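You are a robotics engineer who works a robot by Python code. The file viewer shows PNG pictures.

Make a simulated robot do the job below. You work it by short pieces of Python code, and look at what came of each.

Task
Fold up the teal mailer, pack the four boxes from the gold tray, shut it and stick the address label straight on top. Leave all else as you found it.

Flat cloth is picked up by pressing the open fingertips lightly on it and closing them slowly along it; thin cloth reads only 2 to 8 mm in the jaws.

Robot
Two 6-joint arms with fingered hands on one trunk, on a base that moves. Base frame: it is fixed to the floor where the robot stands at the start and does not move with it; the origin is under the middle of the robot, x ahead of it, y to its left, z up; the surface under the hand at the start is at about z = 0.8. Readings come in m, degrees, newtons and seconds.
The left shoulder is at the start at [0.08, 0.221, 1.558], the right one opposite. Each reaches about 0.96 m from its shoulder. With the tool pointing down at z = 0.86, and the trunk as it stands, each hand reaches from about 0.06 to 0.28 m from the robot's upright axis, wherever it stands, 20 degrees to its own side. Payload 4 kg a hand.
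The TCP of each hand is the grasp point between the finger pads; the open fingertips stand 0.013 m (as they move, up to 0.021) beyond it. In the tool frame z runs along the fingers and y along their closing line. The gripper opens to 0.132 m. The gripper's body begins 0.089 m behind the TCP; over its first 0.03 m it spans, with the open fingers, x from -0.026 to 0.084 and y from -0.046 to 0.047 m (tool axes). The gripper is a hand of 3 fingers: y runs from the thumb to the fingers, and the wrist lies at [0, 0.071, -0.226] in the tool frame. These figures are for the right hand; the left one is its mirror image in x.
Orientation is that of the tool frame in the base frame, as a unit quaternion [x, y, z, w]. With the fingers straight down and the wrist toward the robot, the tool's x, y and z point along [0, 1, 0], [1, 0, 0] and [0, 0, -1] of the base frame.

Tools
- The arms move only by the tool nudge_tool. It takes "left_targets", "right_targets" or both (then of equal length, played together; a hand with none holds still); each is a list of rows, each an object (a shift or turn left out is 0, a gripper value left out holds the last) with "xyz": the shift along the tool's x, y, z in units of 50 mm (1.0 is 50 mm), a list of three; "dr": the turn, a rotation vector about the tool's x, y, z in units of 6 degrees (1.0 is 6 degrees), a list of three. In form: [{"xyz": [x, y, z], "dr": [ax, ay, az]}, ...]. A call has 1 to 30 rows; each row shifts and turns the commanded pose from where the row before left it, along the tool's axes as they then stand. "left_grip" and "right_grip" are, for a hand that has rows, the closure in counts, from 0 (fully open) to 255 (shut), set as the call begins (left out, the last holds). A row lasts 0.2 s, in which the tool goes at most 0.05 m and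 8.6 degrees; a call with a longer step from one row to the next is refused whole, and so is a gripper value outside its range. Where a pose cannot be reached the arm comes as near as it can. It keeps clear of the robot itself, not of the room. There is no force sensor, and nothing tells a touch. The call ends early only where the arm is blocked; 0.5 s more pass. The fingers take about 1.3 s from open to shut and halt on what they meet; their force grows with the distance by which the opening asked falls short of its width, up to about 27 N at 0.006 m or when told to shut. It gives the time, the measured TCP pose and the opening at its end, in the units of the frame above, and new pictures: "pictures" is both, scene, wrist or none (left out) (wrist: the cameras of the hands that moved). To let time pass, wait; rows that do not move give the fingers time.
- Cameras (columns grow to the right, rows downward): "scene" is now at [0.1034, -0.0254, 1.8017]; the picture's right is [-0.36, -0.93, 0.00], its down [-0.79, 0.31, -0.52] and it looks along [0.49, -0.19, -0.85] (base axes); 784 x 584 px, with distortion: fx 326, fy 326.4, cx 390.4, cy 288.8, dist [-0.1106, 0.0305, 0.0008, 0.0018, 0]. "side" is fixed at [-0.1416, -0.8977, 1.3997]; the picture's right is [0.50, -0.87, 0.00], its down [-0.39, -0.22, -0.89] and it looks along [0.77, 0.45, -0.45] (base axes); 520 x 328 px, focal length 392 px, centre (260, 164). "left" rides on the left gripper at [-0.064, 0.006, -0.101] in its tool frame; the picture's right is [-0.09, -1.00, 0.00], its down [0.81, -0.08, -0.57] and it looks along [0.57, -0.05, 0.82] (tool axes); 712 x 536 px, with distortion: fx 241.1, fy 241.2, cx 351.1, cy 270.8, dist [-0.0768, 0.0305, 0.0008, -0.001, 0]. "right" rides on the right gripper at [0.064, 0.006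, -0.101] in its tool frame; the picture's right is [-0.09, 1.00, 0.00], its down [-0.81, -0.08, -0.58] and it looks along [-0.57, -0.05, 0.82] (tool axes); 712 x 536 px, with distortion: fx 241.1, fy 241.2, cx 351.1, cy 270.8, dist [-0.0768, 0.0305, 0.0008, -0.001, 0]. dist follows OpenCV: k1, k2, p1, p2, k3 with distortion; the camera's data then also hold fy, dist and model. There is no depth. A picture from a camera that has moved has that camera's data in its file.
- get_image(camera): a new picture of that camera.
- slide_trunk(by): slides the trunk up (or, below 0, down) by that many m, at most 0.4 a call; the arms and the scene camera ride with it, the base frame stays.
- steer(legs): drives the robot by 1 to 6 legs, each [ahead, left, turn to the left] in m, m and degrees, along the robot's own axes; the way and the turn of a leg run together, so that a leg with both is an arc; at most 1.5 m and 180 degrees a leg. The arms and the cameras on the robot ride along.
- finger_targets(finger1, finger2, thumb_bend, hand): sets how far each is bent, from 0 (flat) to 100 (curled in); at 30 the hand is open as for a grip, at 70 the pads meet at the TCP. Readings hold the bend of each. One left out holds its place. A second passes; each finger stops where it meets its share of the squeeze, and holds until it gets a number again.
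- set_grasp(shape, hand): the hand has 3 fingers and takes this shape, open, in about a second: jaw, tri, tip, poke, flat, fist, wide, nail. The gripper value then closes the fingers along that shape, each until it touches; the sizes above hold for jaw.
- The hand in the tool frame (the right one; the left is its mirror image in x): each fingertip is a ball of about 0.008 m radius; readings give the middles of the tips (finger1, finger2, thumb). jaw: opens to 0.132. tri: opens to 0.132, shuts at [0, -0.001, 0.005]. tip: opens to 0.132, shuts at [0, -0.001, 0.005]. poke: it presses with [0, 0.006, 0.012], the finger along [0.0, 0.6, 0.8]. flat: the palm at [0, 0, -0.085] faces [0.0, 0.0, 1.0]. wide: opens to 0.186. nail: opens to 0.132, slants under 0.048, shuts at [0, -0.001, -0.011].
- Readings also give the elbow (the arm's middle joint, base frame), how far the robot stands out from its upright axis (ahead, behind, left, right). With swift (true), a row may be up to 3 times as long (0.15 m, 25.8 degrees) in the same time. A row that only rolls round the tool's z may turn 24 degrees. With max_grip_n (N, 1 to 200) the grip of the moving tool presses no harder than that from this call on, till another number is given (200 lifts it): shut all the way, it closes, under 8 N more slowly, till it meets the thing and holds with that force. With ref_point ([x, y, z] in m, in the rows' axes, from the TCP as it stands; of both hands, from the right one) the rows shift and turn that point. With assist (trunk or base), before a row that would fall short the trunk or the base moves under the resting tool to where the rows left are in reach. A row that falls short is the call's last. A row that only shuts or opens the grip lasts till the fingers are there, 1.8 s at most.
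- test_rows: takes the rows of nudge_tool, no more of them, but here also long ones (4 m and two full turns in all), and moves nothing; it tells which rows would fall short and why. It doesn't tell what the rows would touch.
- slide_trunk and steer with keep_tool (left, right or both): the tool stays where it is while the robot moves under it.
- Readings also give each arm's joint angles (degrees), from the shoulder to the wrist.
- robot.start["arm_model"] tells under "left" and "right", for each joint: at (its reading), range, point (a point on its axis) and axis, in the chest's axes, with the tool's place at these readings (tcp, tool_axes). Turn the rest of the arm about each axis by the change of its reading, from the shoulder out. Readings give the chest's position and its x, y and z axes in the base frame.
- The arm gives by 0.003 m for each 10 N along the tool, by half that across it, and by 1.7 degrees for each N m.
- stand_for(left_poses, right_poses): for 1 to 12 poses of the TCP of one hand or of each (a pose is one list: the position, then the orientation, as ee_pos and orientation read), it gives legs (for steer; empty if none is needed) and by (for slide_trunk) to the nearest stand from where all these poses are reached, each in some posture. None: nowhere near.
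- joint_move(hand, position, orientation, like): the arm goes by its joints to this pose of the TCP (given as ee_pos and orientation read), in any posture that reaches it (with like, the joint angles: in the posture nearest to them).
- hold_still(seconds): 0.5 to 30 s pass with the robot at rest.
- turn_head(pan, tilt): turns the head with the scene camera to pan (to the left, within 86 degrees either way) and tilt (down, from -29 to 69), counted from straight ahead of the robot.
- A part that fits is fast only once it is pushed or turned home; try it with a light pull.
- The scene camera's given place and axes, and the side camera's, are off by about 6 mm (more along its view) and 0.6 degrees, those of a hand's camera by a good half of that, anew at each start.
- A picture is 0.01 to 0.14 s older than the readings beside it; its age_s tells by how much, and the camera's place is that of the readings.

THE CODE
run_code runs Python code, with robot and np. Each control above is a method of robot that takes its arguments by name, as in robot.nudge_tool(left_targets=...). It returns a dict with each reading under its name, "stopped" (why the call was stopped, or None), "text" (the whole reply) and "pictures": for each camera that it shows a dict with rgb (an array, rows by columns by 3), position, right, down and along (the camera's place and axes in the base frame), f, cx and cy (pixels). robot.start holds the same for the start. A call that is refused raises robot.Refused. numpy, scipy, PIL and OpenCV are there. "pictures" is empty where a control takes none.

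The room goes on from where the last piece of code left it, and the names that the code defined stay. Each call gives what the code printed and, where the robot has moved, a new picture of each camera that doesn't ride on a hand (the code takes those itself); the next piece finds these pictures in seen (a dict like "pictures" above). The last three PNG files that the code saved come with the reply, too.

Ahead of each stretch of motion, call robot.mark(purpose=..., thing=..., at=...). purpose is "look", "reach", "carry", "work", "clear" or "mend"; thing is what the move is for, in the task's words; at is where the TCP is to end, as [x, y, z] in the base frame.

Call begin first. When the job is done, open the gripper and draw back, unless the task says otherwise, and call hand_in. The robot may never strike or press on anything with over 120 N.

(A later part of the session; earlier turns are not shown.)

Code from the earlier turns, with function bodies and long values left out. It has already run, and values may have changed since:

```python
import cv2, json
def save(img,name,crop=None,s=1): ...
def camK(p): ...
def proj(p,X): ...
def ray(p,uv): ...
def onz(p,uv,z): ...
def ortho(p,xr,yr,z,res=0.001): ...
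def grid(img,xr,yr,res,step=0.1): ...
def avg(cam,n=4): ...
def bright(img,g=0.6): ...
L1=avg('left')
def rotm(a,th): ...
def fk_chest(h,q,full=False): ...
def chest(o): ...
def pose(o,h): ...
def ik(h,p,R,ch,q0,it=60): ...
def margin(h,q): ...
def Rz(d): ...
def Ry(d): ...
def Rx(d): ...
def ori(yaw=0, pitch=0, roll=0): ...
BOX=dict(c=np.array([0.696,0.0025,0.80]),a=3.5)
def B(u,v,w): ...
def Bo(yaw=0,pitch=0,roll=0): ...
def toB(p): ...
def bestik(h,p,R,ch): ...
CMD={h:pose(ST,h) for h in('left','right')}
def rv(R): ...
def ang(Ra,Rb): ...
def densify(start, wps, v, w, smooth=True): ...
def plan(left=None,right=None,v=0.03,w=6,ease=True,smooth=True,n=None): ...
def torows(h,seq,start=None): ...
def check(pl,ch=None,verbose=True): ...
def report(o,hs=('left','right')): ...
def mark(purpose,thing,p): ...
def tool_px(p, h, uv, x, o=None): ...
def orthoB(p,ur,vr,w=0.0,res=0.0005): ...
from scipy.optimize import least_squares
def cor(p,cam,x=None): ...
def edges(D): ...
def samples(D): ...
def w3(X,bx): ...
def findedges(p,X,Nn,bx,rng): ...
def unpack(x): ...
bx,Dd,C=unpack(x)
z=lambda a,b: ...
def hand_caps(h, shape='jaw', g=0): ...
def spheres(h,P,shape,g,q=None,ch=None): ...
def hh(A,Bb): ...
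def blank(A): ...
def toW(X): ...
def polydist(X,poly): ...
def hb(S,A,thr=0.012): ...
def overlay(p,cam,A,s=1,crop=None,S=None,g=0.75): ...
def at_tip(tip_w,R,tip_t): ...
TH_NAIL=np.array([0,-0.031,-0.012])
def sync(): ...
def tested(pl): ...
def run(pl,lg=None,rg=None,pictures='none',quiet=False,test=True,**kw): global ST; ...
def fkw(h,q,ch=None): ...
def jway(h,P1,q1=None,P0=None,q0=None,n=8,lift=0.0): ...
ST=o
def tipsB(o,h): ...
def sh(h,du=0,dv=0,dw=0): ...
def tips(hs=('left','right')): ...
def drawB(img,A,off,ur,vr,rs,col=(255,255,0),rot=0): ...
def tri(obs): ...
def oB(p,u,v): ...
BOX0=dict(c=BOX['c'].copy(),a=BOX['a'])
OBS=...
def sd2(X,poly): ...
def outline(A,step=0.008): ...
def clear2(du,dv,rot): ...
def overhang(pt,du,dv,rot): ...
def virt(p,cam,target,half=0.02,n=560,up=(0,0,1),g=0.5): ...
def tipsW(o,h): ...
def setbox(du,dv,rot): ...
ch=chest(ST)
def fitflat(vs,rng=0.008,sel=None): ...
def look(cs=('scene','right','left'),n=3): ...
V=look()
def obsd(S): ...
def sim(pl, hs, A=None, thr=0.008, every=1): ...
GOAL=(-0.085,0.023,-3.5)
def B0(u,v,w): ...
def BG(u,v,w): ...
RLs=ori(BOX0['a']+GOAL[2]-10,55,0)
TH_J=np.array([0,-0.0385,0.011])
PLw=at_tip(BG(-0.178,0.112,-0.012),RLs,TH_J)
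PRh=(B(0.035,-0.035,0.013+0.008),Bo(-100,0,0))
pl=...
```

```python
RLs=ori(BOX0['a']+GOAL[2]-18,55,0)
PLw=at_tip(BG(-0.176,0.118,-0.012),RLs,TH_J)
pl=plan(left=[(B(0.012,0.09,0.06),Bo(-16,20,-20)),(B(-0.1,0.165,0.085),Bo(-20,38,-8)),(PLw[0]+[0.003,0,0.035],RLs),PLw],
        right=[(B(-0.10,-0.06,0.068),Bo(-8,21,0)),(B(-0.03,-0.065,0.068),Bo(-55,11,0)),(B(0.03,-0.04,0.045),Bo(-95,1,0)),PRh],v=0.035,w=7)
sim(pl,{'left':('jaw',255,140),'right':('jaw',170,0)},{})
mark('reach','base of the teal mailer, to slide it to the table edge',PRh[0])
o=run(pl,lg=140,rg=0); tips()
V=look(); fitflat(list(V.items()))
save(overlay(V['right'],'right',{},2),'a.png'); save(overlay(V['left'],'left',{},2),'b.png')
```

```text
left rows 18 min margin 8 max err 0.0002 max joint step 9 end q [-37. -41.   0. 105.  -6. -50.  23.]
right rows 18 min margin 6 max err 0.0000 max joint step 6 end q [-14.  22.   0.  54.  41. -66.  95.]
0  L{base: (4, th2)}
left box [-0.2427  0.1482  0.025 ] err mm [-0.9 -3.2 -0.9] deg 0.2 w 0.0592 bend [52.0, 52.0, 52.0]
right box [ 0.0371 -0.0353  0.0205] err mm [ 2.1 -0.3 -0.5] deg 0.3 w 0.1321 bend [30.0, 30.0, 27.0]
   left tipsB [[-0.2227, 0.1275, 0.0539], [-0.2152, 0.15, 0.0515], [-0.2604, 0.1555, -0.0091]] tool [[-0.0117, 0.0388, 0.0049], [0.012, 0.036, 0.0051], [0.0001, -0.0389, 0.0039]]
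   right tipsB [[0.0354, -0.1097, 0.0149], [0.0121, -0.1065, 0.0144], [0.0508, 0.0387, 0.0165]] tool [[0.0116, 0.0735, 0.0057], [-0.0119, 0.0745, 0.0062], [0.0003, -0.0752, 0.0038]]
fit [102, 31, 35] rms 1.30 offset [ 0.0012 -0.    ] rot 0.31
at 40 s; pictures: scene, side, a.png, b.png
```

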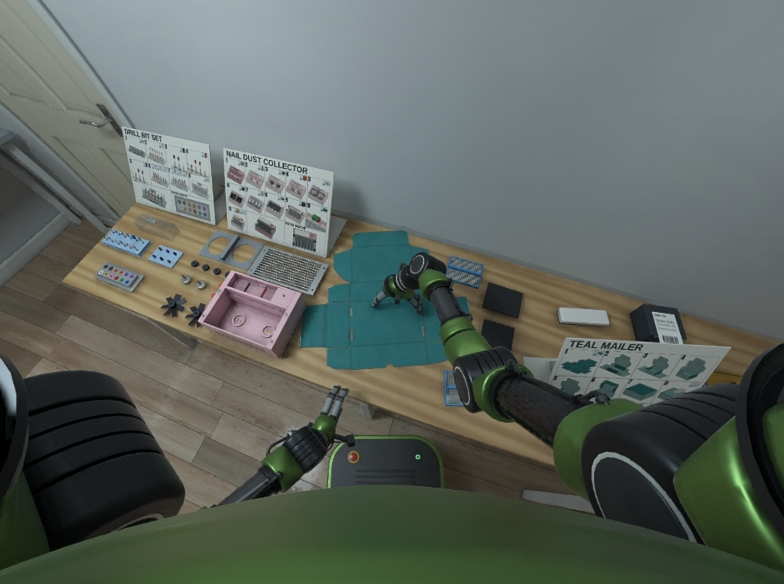

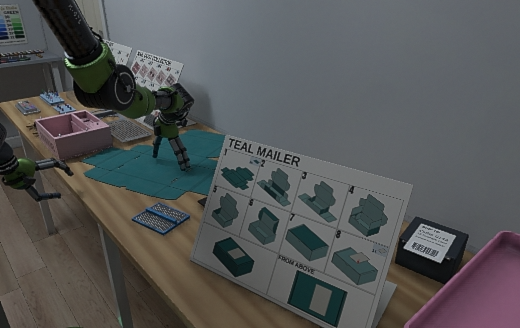

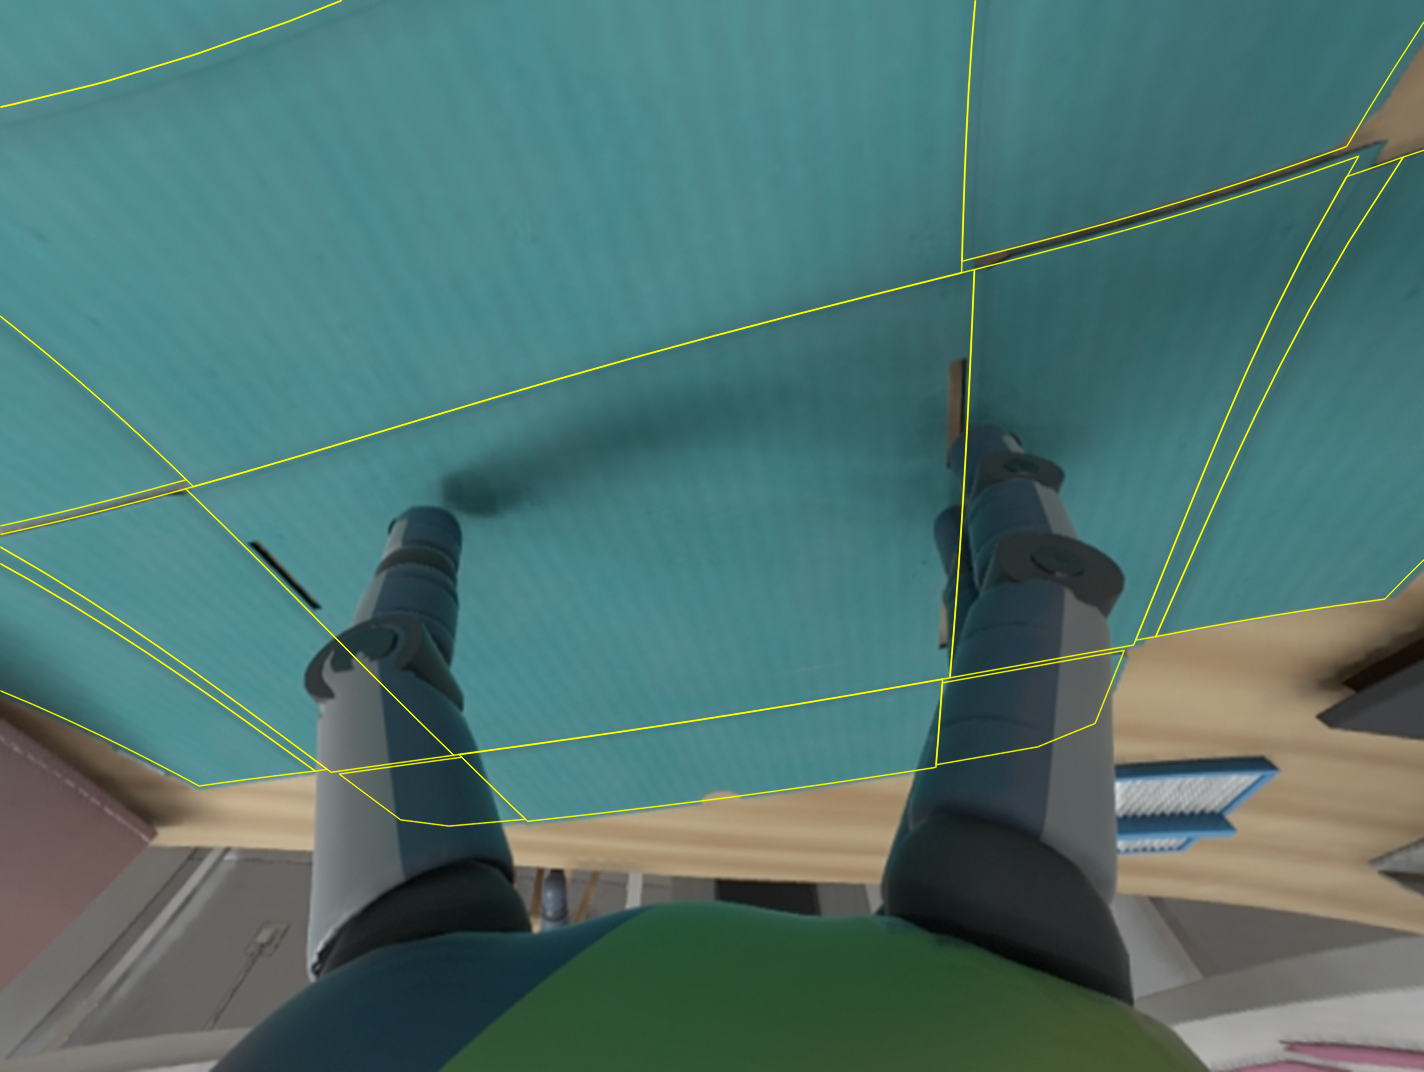

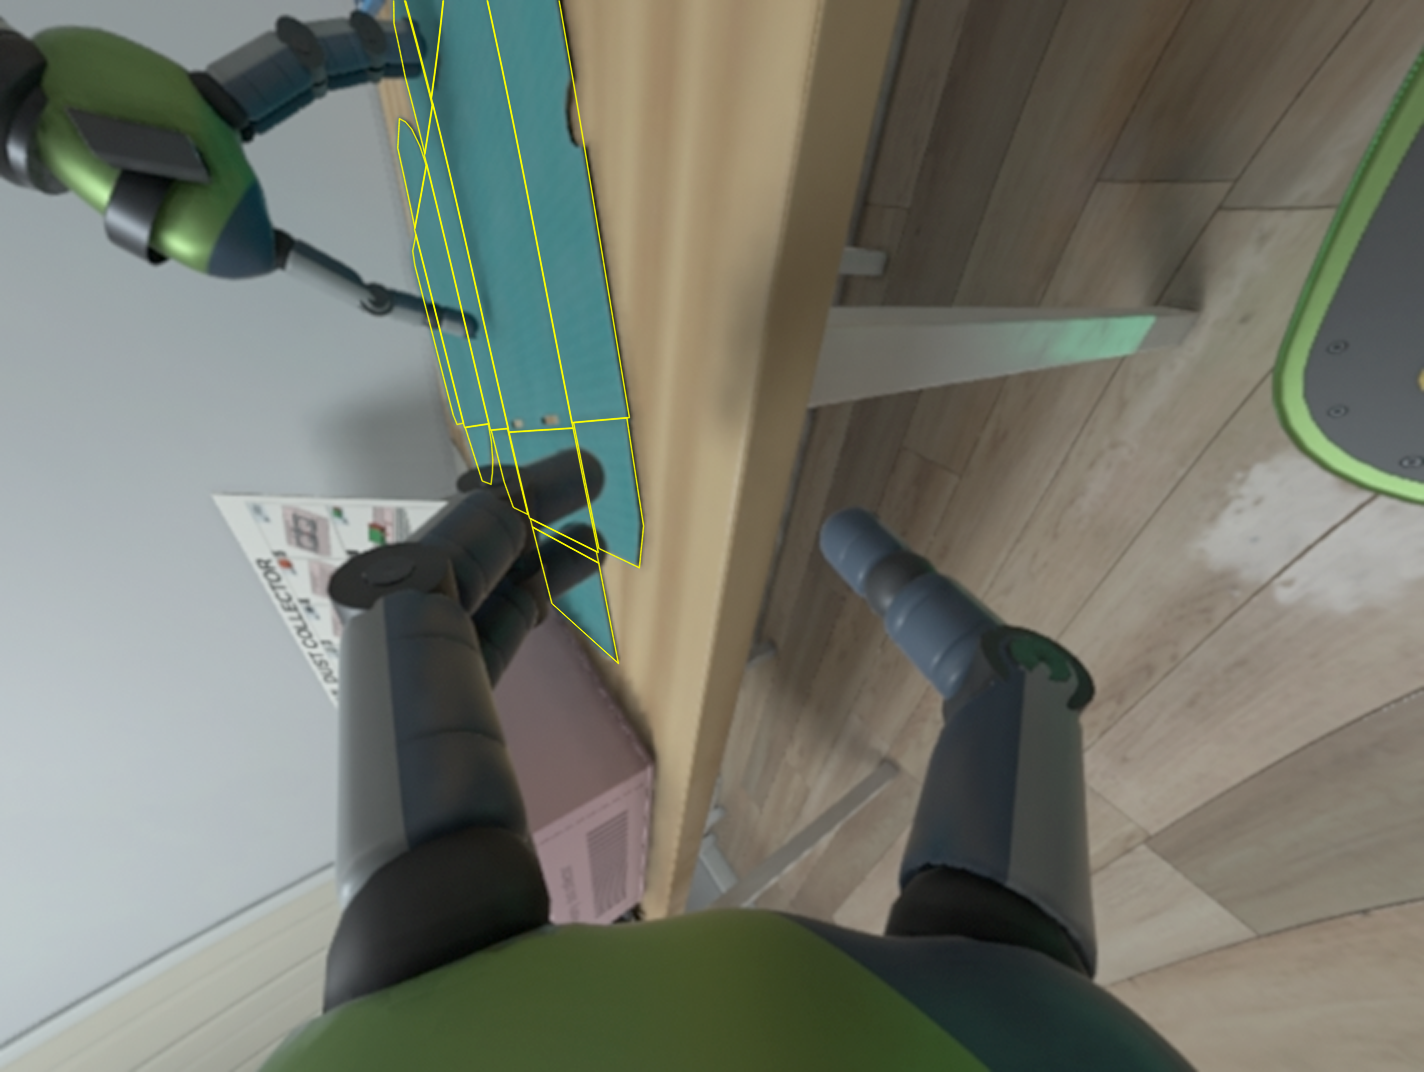

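```python
OL=np.vstack([outline({},0.004)[:,:2],[(s*u_,t*0.2725) for s in(1,-1) for t in(1,-1) for u_ in(0.028,0.054)]])
for du in np.arange(-0.01,-0.091,-0.01):
    row=[]
    for rot in(0,-2,-3.5,-5,-7):
        rr=[]
        for dv in np.arange(-0.016,0.03,0.002):
            X=OL@Rz(rot)[:2,:2].T+[du,dv]; a=sd2(X,OBS['pink'][0]).min(); b=sd2(X,OBS['filtF'][0]).min(); c=sd2(X,OBS['pad1'][0]).min()
            rr.append((min(a,b,c),dv))
        m,dv=max(rr); row.append('r%.1f: %.1fmm dv %.3f'%(rot,m*1000,dv))
    print(round(du,2),' | '.join(row))
```

```text
-0.01 r0.0: 5.4mm dv -0.016 | r-2.0: 4.3mm dv -0.016 | r-3.5: 5.4mm dv -0.014 | r-5.0: 1.5mm dv -0.014 | r-7.0: 0.6mm dv -0.008
-0.02 r0.0: 4.4mm dv -0.010 | r-2.0: -0.4mm dv -0.014 | r-3.5: -2.1mm dv -0.004 | r-5.0: -3.2mm dv -0.002 | r-7.0: -4.4mm dv -0.002
-0.03 r0.0: -2.6mm dv 0.000 | r-2.0: -4.7mm dv 0.000 | r-3.5: -5.8mm dv 0.004 | r-5.0: -7.3mm dv 0.004 | r-7.0: -6.2mm dv 0.004
-0.04 r0.0: -6.6mm dv 0.010 | r-2.0: -8.9mm dv 0.008 | r-3.5: -9.1mm dv 0.010 | r-5.0: -7.9mm dv 0.008 | r-7.0: -5.4mm dv 0.006
-0.05 r0.0: -9.7mm dv 0.018 | r-2.0: -8.9mm dv 0.016 | r-3.5: -7.6mm dv 0.014 | r-5.0: -6.1mm dv 0.012 | r-7.0: -4.5mm dv 0.010
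-0.06 r0.0: -8.6mm dv 0.020 | r-2.0: -7.0mm dv 0.018 | r-3.5: -5.7mm dv 0.016 | r-5.0: -4.4mm dv 0.014 | r-7.0: -2.6mm dv 0.012
-0.07 r0.0: -7.8mm dv 0.024 | r-2.0: -5.9mm dv 0.020 | r-3.5: -4.8mm dv 0.018 | r-5.0: -3.6mm dv 0.016 | r-7.0: -1.1mm dv 0.014
-0.08 r0.0: -6.0mm dv 0.026 | r-2.0: -5.1mm dv 0.024 | r-3.5: -3.8mm dv 0.022 | r-5.0: -2.3mm dv 0.020 | r-7.0: -6.0mm dv 0.014
-0.09 r0.0: -4.3mm dv 0.028 | r-2.0: -3.3mm dv 0.026 | r-3.5: -4.9mm dv 0.022 | r-5.0: -9.1mm dv 0.014 | r-7.0: -14.9mm dv 0.006
at 40 s; pictures: none, as the robot has not moved
```

```python
Rv=avg('right',6); Lv=avg('left',6); Sv=avg('scene',6)
a=virt(Rv,'right',B0(-0.01,0.28,0.01),0.11,800,g=0.55); b=virt(Lv,'left',B0(-0.02,0.29,0.01),0.07,800,g=0.55)
save(np.hstack([a,b]),'a.png')
ur=(-0.3,0.42); vr=(-0.42,0.42); rs=0.0006
img=bright(orthoB(cor(Sv,'scene'),ur,vr,0,rs),0.7)
for k,(poly,_) in OBS.items():
    P_=toB(np.array([B0(u_,v_,0) for u_,v_ in poly])); cv2.polylines(img,[np.round(np.c_[(vr[1]-P_[:,1])/rs,(ur[1]-P_[:,0])/rs]).astype(np.int32)],True,(255,0,0),1,cv2.LINE_AA)
drawB(img,{},(-0.06,-0.024),ur,vr,rs,rot=18)
save(img,'b.png')
```

```text
at 40 s; pictures: a.png, b.png
```

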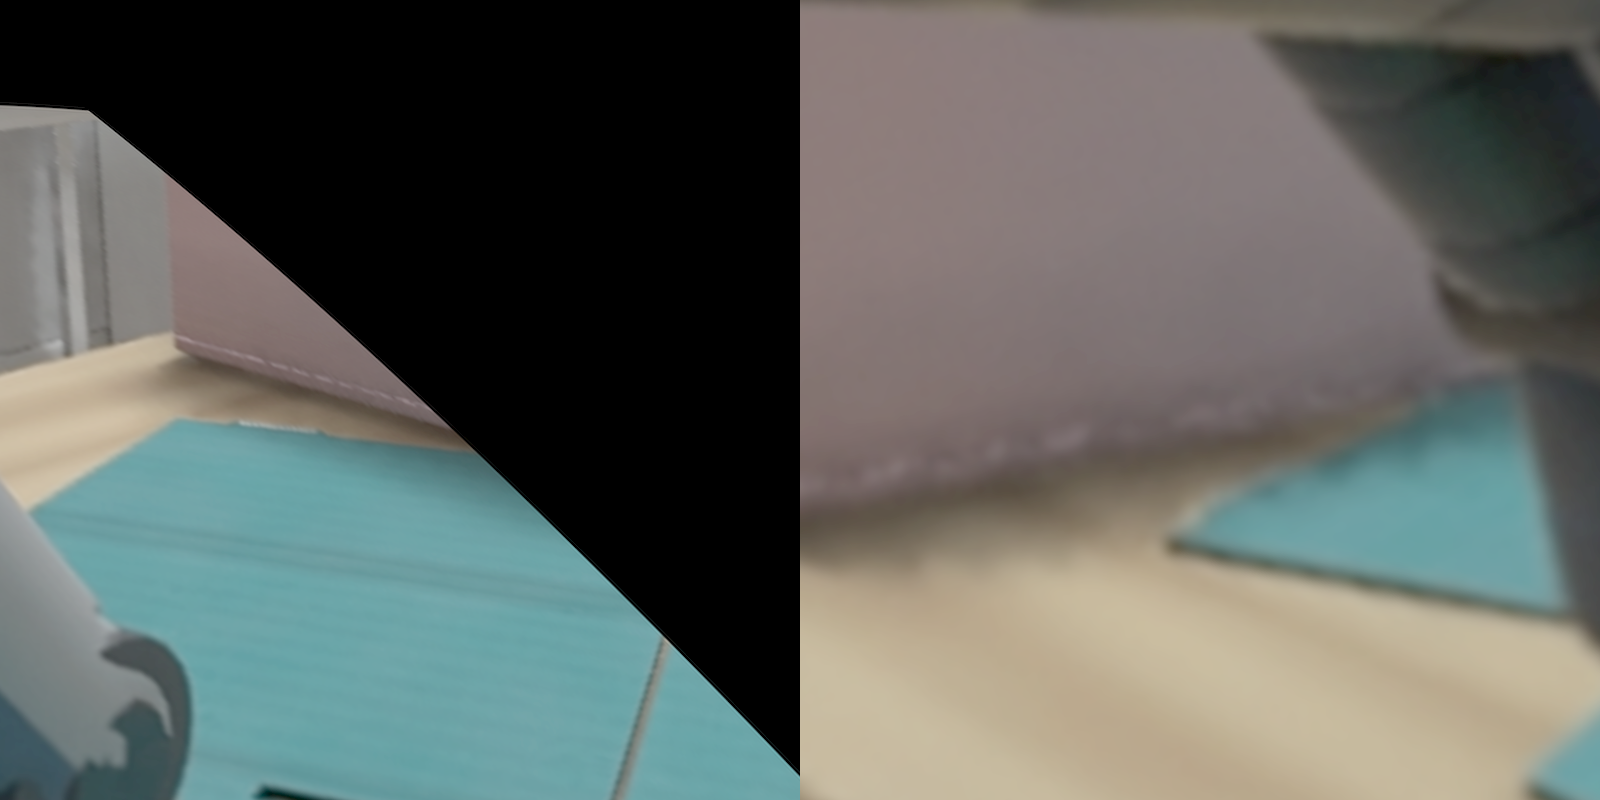

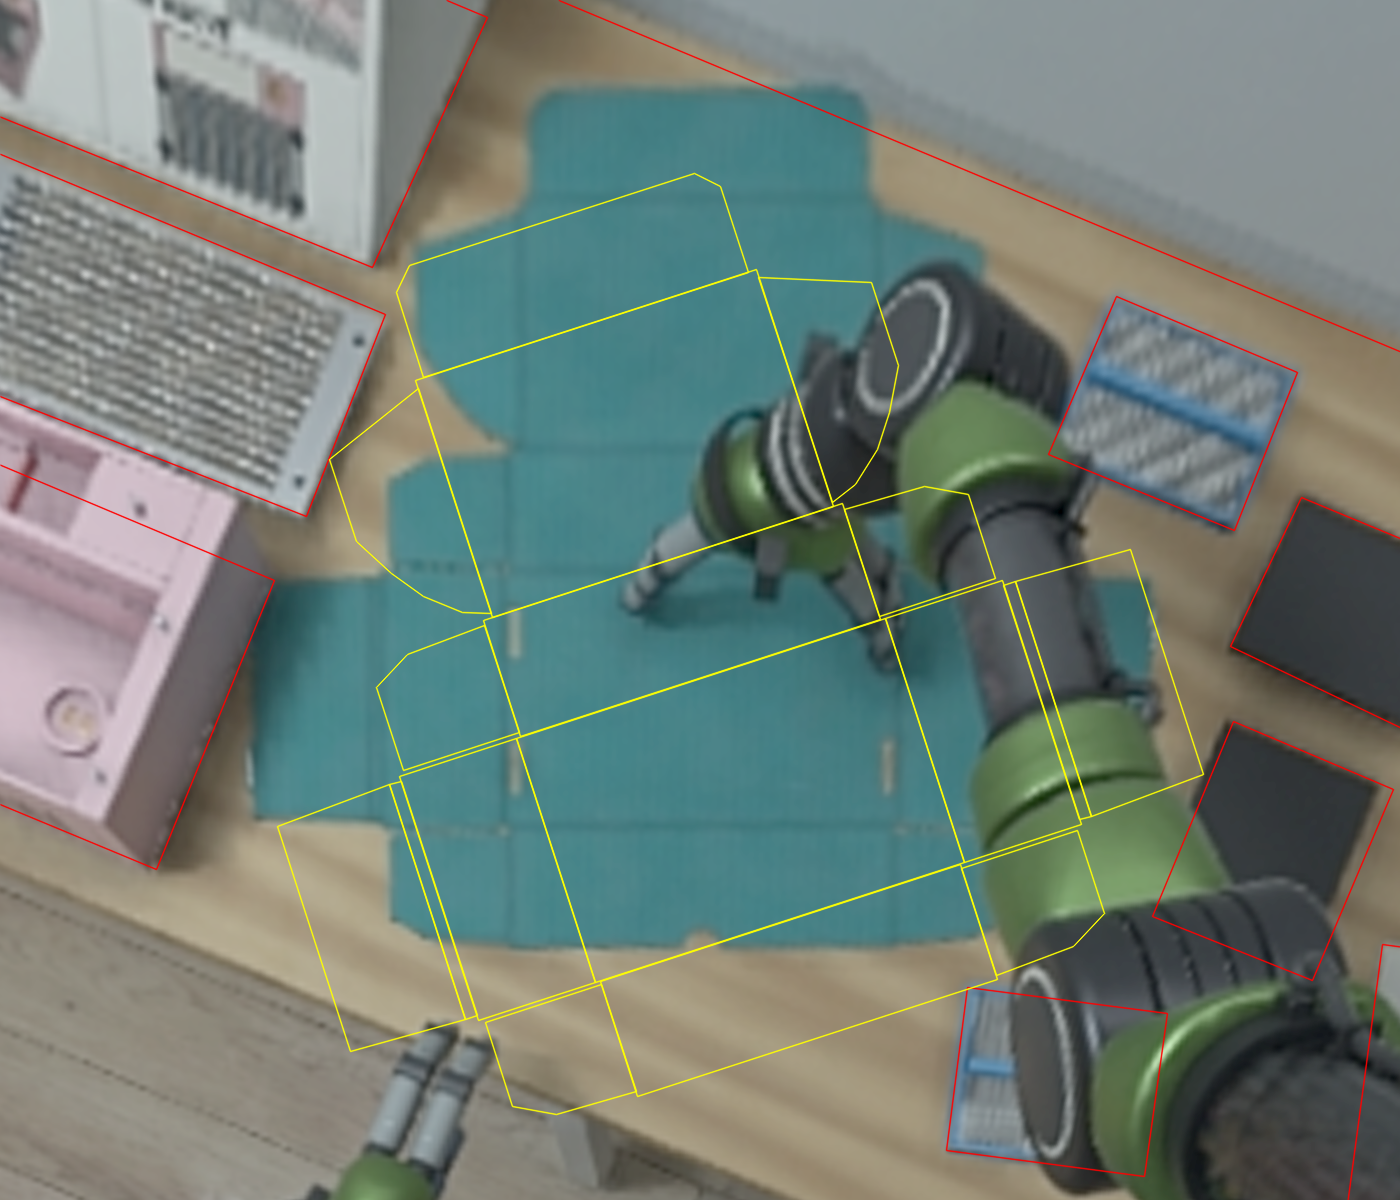

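```python
def toB0(X): return (np.asarray(X)-BOX0['c'])@Rz(BOX0['a'])
a=cv2.resize(bright(Lv['rgb'][300:470,270:380],0.55),None,fx=6,fy=6,interpolation=cv2.INTER_LANCZOS4)
b=cv2.resize(bright(Rv['rgb'][330:500,0:150],0.55),None,fx=6,fy=6,interpolation=cv2.INTER_LANCZOS4)
save(np.hstack([a,b]),'a.png')
X,e=tri([(cor(Lv,'left'),(326,381.5)),(cor(Rv,'right'),(78,417)),(cor(L1,'left'),(389.6,151.6))]); print(toB0(X).round(4),e)
X,e=tri([(cor(Lv,'left'),(309,331)),(cor(Rv,'right'),(99.3,392.8)),(cor(L1,'left'),(362.2,82.4))]); print('blank corner',toB0(X).round(4),e)
```

```text
[-0.1032  0.3275  0.0033] [np.float64(0.8), np.float64(1.3), np.float64(1.9)]
blank corner [-7.110e-02  2.688e-01 -2.000e-04] [np.float64(0.3), np.float64(0.7), np.float64(0.9)]
at 40 s; pictures: a.png
```

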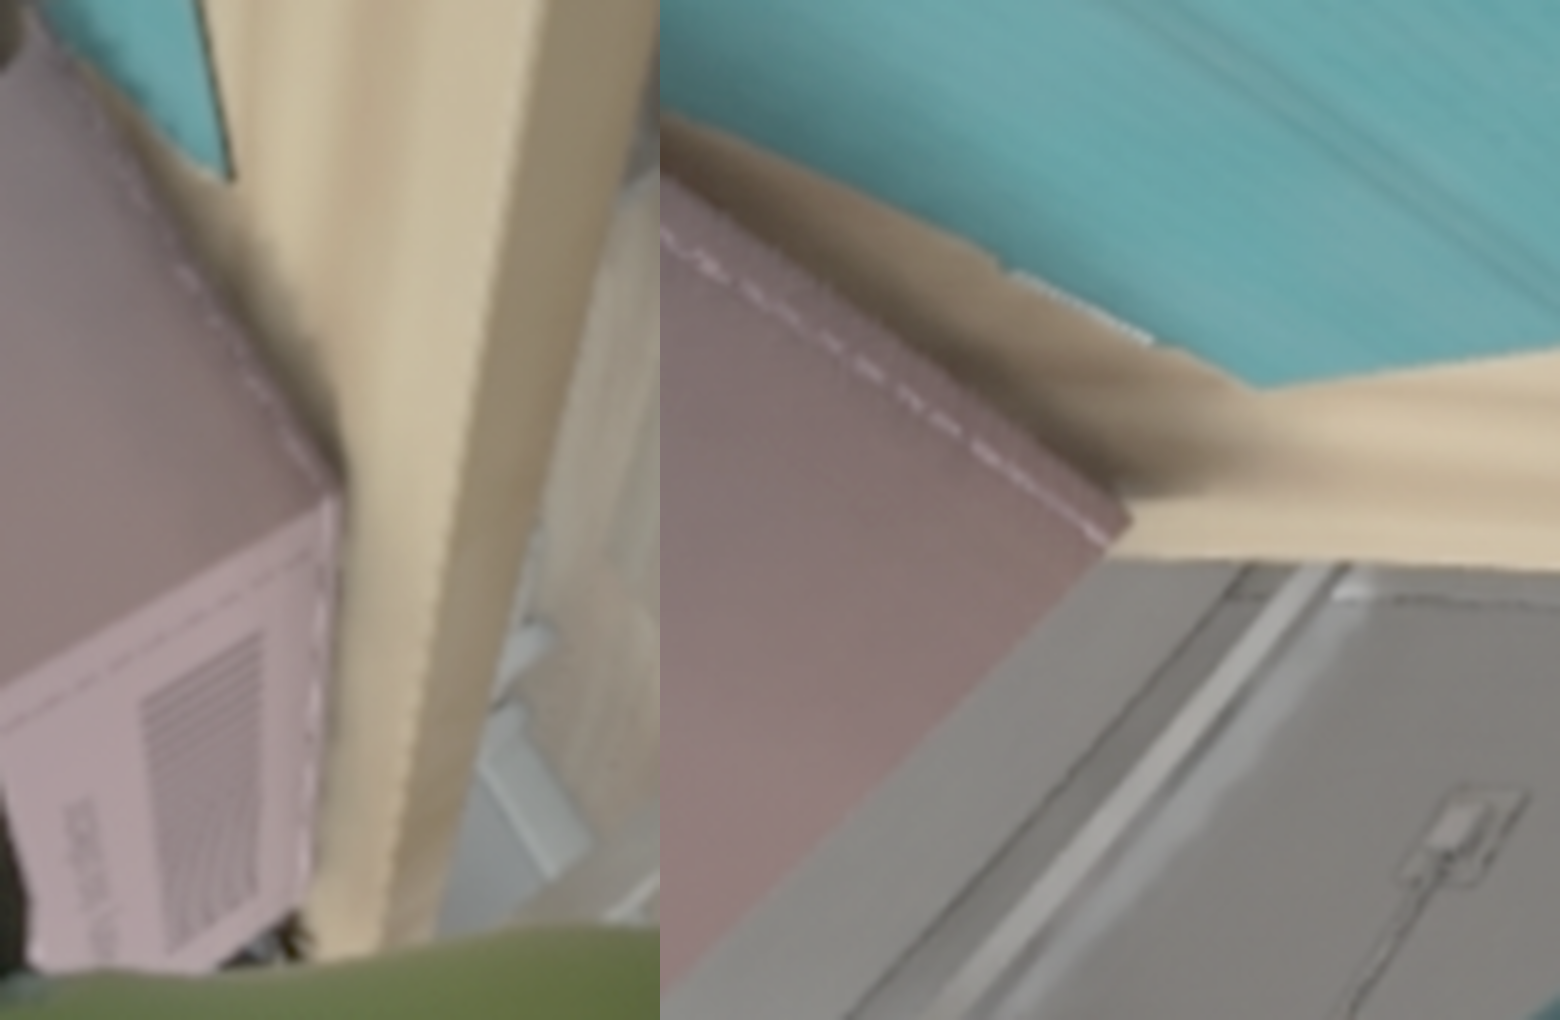

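```python
path=[]
for du in(-0.02,-0.03,-0.04,-0.055,-0.07,-0.084):
    rot=np.interp(du,[-0.084,-0.05,-0.02],[-2.5,-2,0.3])
    for dv in np.arange(0,0.05,0.001):
        X=OL@Rz(rot)[:2,:2].T+[du,dv]
        if sd2(X,OBS['filtF'][0]).min()>0.004: break
    path.append((du,dv,rot)); print(np.round(path[-1],4),{k:round(v*1000,1) for k,v in clear2(du,dv,rot).items() if v<0.015 and k!='wall'},round(overhang((-0.1496,0.1135),du,dv,rot),4))
mark('reach','base of the teal mailer',sh('right',dw=-0.0095)[0])
o=run(plan(right=[sh('right',dw=-0.0095)],v=0.005,ease=False)); tips(['right'])
```

```text
[-0.02  0.    0.3 ] {'pink': -4.0, 'filtF': 5.6} -0.0468
[-0.03    0.021  -0.4667] {'pink': -20.2, 'grille': 0.4, 'filtF': 4.1} -0.03
[-0.04    0.028  -1.2333] {'pink': -23.4, 'grille': -2.2, 'filtF': 4.1} -0.0188
[-0.055   0.029  -2.0735] {'pink': -19.1, 'grille': 3.5, 'filtF': 5.0} -0.0053
[-0.07    0.03   -2.2941] {'pink': -14.6, 'grille': 8.7, 'filtF': 4.6} 0.0087
[-0.084  0.049 -2.5  ] {'pink': -27.0, 'grille': -3.2, 'filtF': 3.4} 0.0288
right box [ 0.0391 -0.0367  0.0116] err mm [ 2.7 -0.2  0.1] deg 0.3 w 0.1321 bend [30.0, 29.0, 27.0]
   right tipsB [[0.038, -0.1111, 0.006], [0.0147, -0.108, 0.0055], [0.0523, 0.0374, 0.0076]] tool [[0.0116, 0.0735, 0.0057], [-0.0119, 0.0745, 0.0062], [0.0003, -0.0752, 0.0038]]
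at 41 s; pictures: scene, side
```

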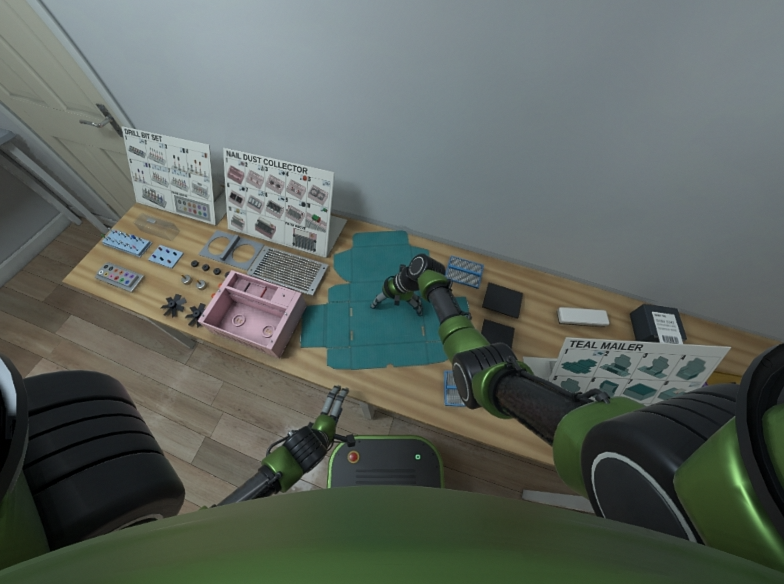

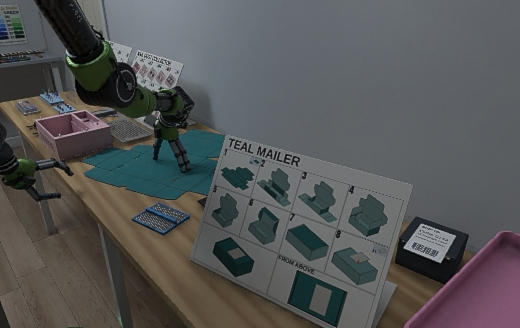

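```python
path=[(-0.014,0.001,-0.5)]
for du,rot in((-0.024,-1.8),(-0.034,-3),(-0.045,-4),(-0.06,-3.5),(-0.072,-2.5),(-0.081,-1.5)):
    for dv in np.arange(0,0.05,0.001):
        X=OL@Rz(rot)[:2,:2].T+[du,dv]
        if sd2(X,OBS['filtF'][0]).min()>0.003: break
    path.append((du,dv,rot)); print(np.round(path[-1],4),{k:round(v*1000,1) for k,v in clear2(du,dv,rot).items() if v<0.015 and k!='wall'},round(overhang((-0.1496,0.1135),du,dv,rot),4))
def carry(P,bx0,goal):
    # pose P rigidly attached to the box at bx0=(c,a), moved to goal (du,dv,rot) in frame BOX0
    Rr=Rz(BOX0['a']+goal[2]-bx0[1]); return (B0(goal[0],goal[1],0)+Rr@(P[0]-bx0[0]),Rr@P[1])
Pp=sh('right',dw=-0.002); bx0=(BOX['c'].copy(),BOX['a'])
Wp=[Pp]+[carry(Pp,bx0,g) for g in path]
```

```text
[-0.024  0.013 -1.8  ] {'pink': -15.7, 'grille': 14.0, 'filtF': 3.3} -0.0398
[-0.034  0.023 -3.   ] {'pink': -21.8, 'grille': 9.7, 'filtF': 3.5} -0.0278
[-0.045  0.022 -4.   ] {'pink': -17.0, 'filtF': 3.2} -0.0191
[-0.06   0.025 -3.5  ] {'pink': -14.1, 'grille': 14.1, 'filtF': 3.3} -0.0036
[-0.072  0.029 -2.5  ] {'pink': -13.0, 'grille': 11.1, 'filtF': 3.8} 0.0099
[-0.081  0.032 -1.5  ] {'pink': -12.0, 'grille': 8.1, 'filtF': 3.6} 0.0203
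at 41 s; pictures: none, as the robot has not moved
```

```python
mark('carry','teal mailer blank to the table edge',Wp[-1][0])
o=run(plan(right=Wp[:3],v=0.006,w=1.5,ease=False)); tips(['right'])
setbox(*path[1]); V=look(); fitflat(list(V.items())); print(path[1])
save(overlay(V['right'],'right',{},2),'a.png')
```

```text
right box [ 0.0143 -0.0256  0.0102] err mm [ 4.3 -1.   0.7] deg 0.4 w 0.1307 bend [29.0, 29.0, 30.0]
   right tipsB [[0.0108, -0.1016, 0.006], [-0.0131, -0.097, 0.0056], [0.0301, 0.0479, 0.0065]] tool [[0.0123, 0.0751, 0.004], [-0.0121, 0.0755, 0.0043], [0.0003, -0.0752, 0.0038]]
fit [2, 0, 2] rms 0.18 offset [-0.4016 -0.0618] rot 14.96
(-0.024, np.float64(0.013000000000000001), -1.8)
at 43 s; pictures: scene, side, a.png
```

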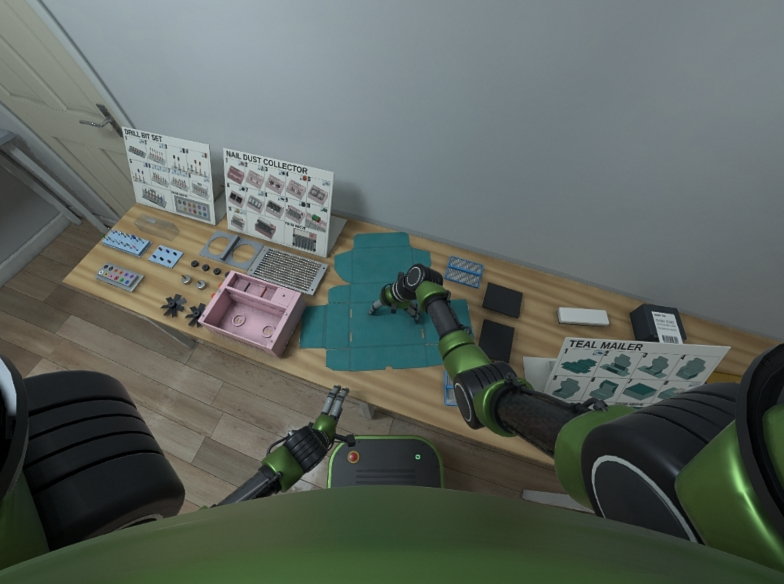

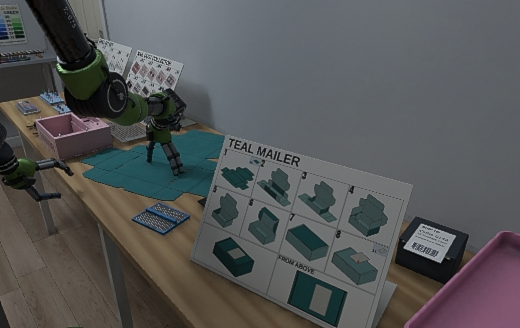

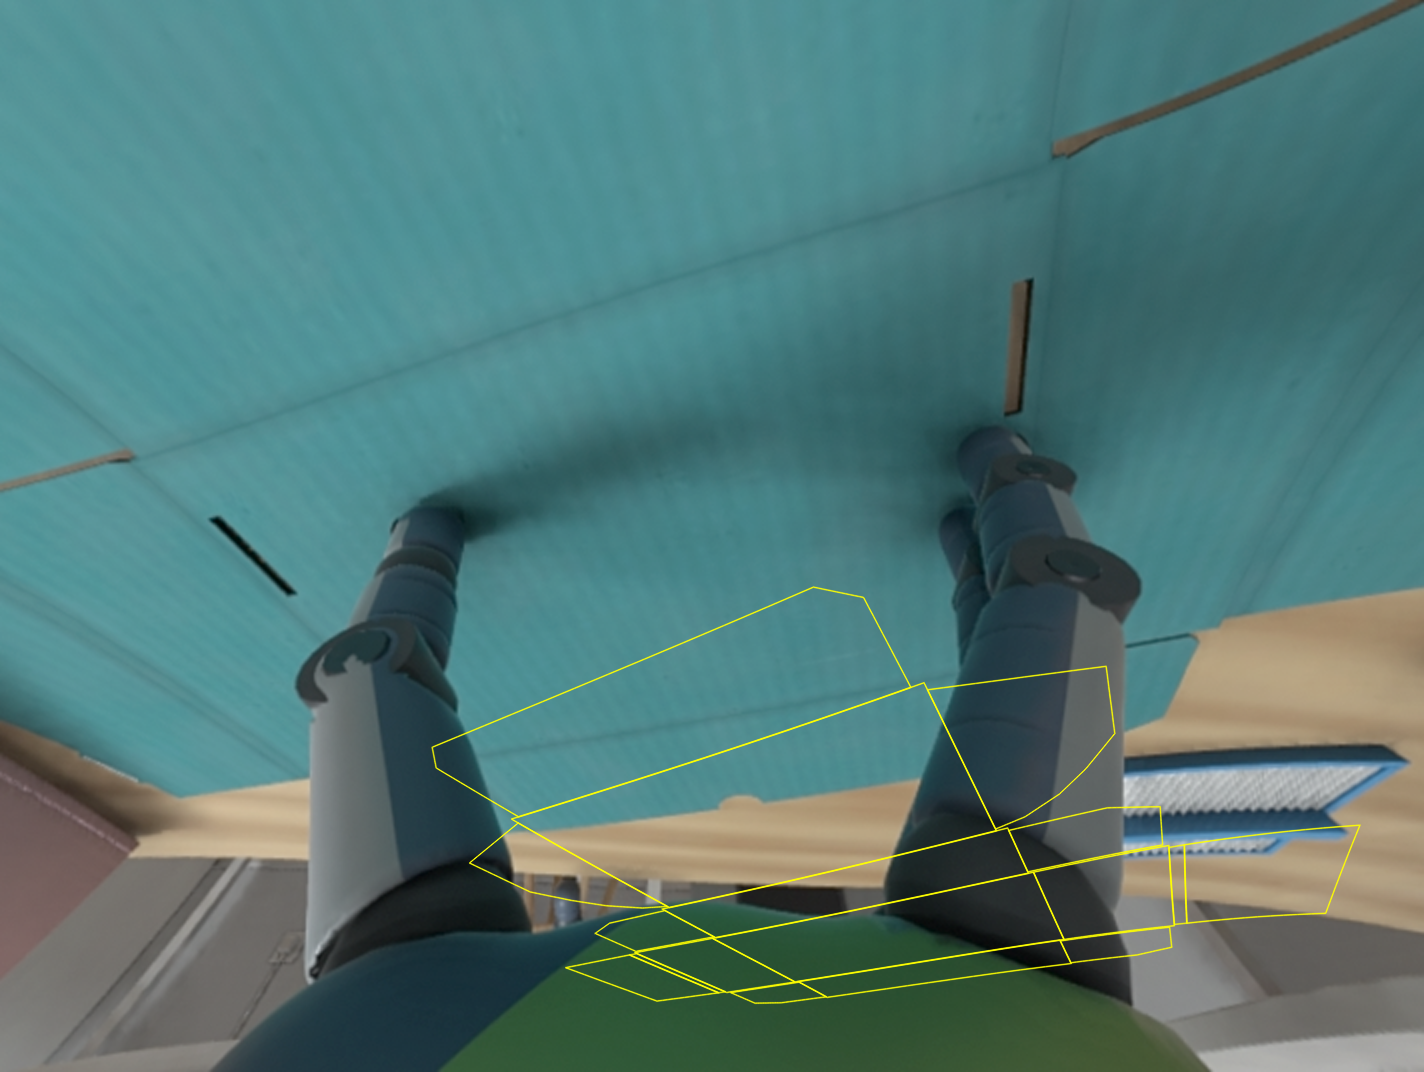

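```python
setbox(-0.008,0.002,0); fitflat([('scene',V['scene'])],0.014); fitflat(list(V.items()))
save(overlay(V['right'],'right',{},2),'a.png'); save(overlay(V['scene'],'scene',{},5,(270,215,520,395)),'b.png')
tips(['right'])
```

```text
fit [108] rms 0.27 offset [-0.0039  0.0001] rot -0.31
fit [112, 34, 32] rms 1.12 offset [-0.0047  0.0008] rot -0.46
   right tipsB [[0.018, -0.1022, 0.006], [-0.006, -0.0979, 0.0056], [0.0353, 0.0476, 0.0065]] tool [[0.0123, 0.0751, 0.004], [-0.0121, 0.0755, 0.0043], [0.0003, -0.0752, 0.0038]]
at 43 s; pictures: a.png, b.png
```

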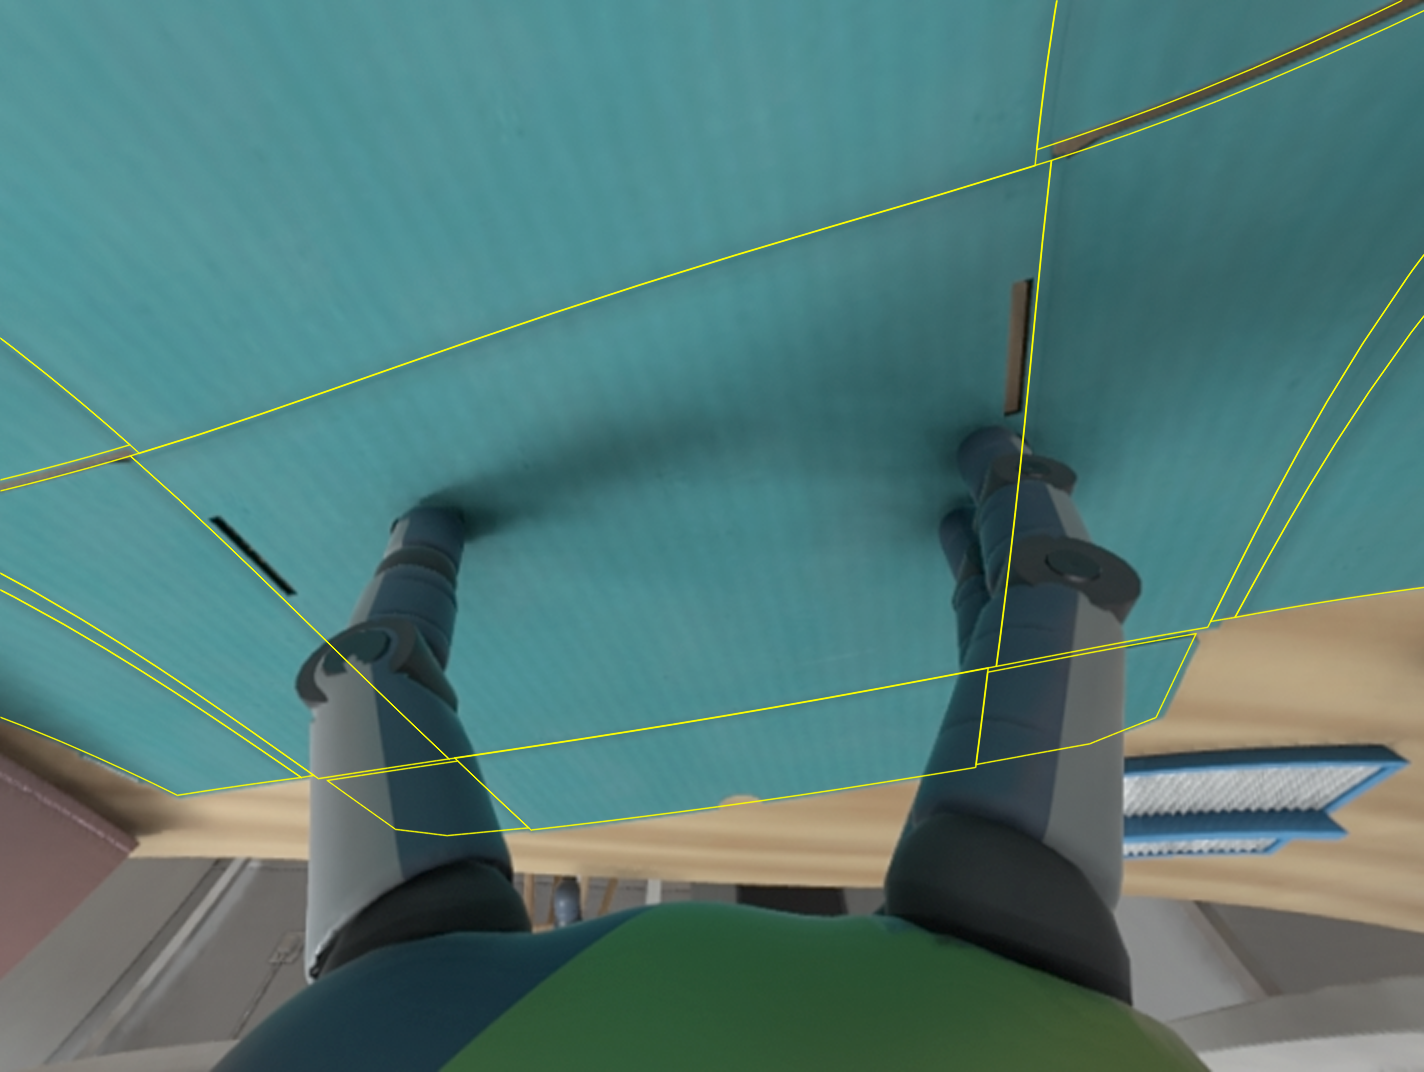

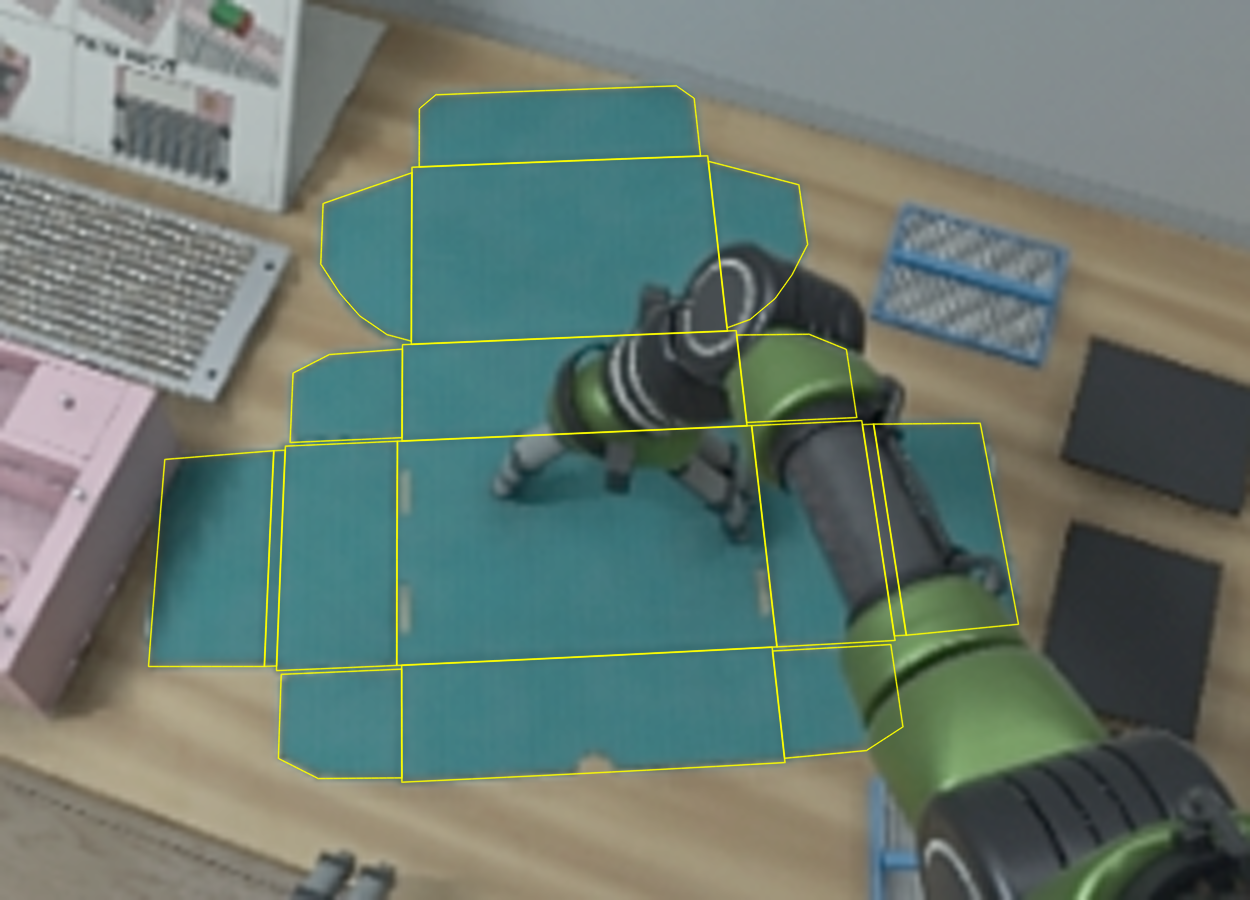

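```python
Pp=sh('right',dw=-0.003); bx0=(BOX['c'].copy(),BOX['a'])
W1=carry(Pp,bx0,(-0.017,0.003,-1.0))
mark('carry','teal mailer blank to the table edge',W1[0])
o=run(plan(right=[Pp,W1],v=0.004,w=1.5,ease=False)); tips(['right'])
V=look(); fitflat([('scene',V['scene'])],0.016); fitflat(list(V.items())); tips(['right'])
save(overlay(V['right'],'right',{},2),'a.png')
```

```text
right box [ 0.0092 -0.0221  0.0114] err mm [5.6 1.2 4.9] deg 0.5 w 0.1319 bend [30.0, 30.0, 27.0]
   right tipsB [[0.0068, -0.096, 0.0065], [-0.0176, -0.092, 0.0071], [0.0249, 0.0531, 0.0063]] tool [[0.0124, 0.0729, 0.0053], [-0.0123, 0.0738, 0.0046], [0.0004, -0.0768, 0.0046]]
fit [108] rms 0.28 offset [-0.0067  0.001 ] rot -0.92
fit [117, 32, 33] rms 1.43 offset [-0.0077  0.0016] rot -1.08
   right tipsB [[0.0108, -0.0967, 0.0065], [-0.0136, -0.0929, 0.0071], [0.0273, 0.0526, 0.0063]] tool [[0.0124, 0.0729, 0.0053], [-0.0123, 0.0738, 0.0046], [0.0004, -0.0768, 0.0046]]
at 44 s; pictures: scene, side, a.png
```

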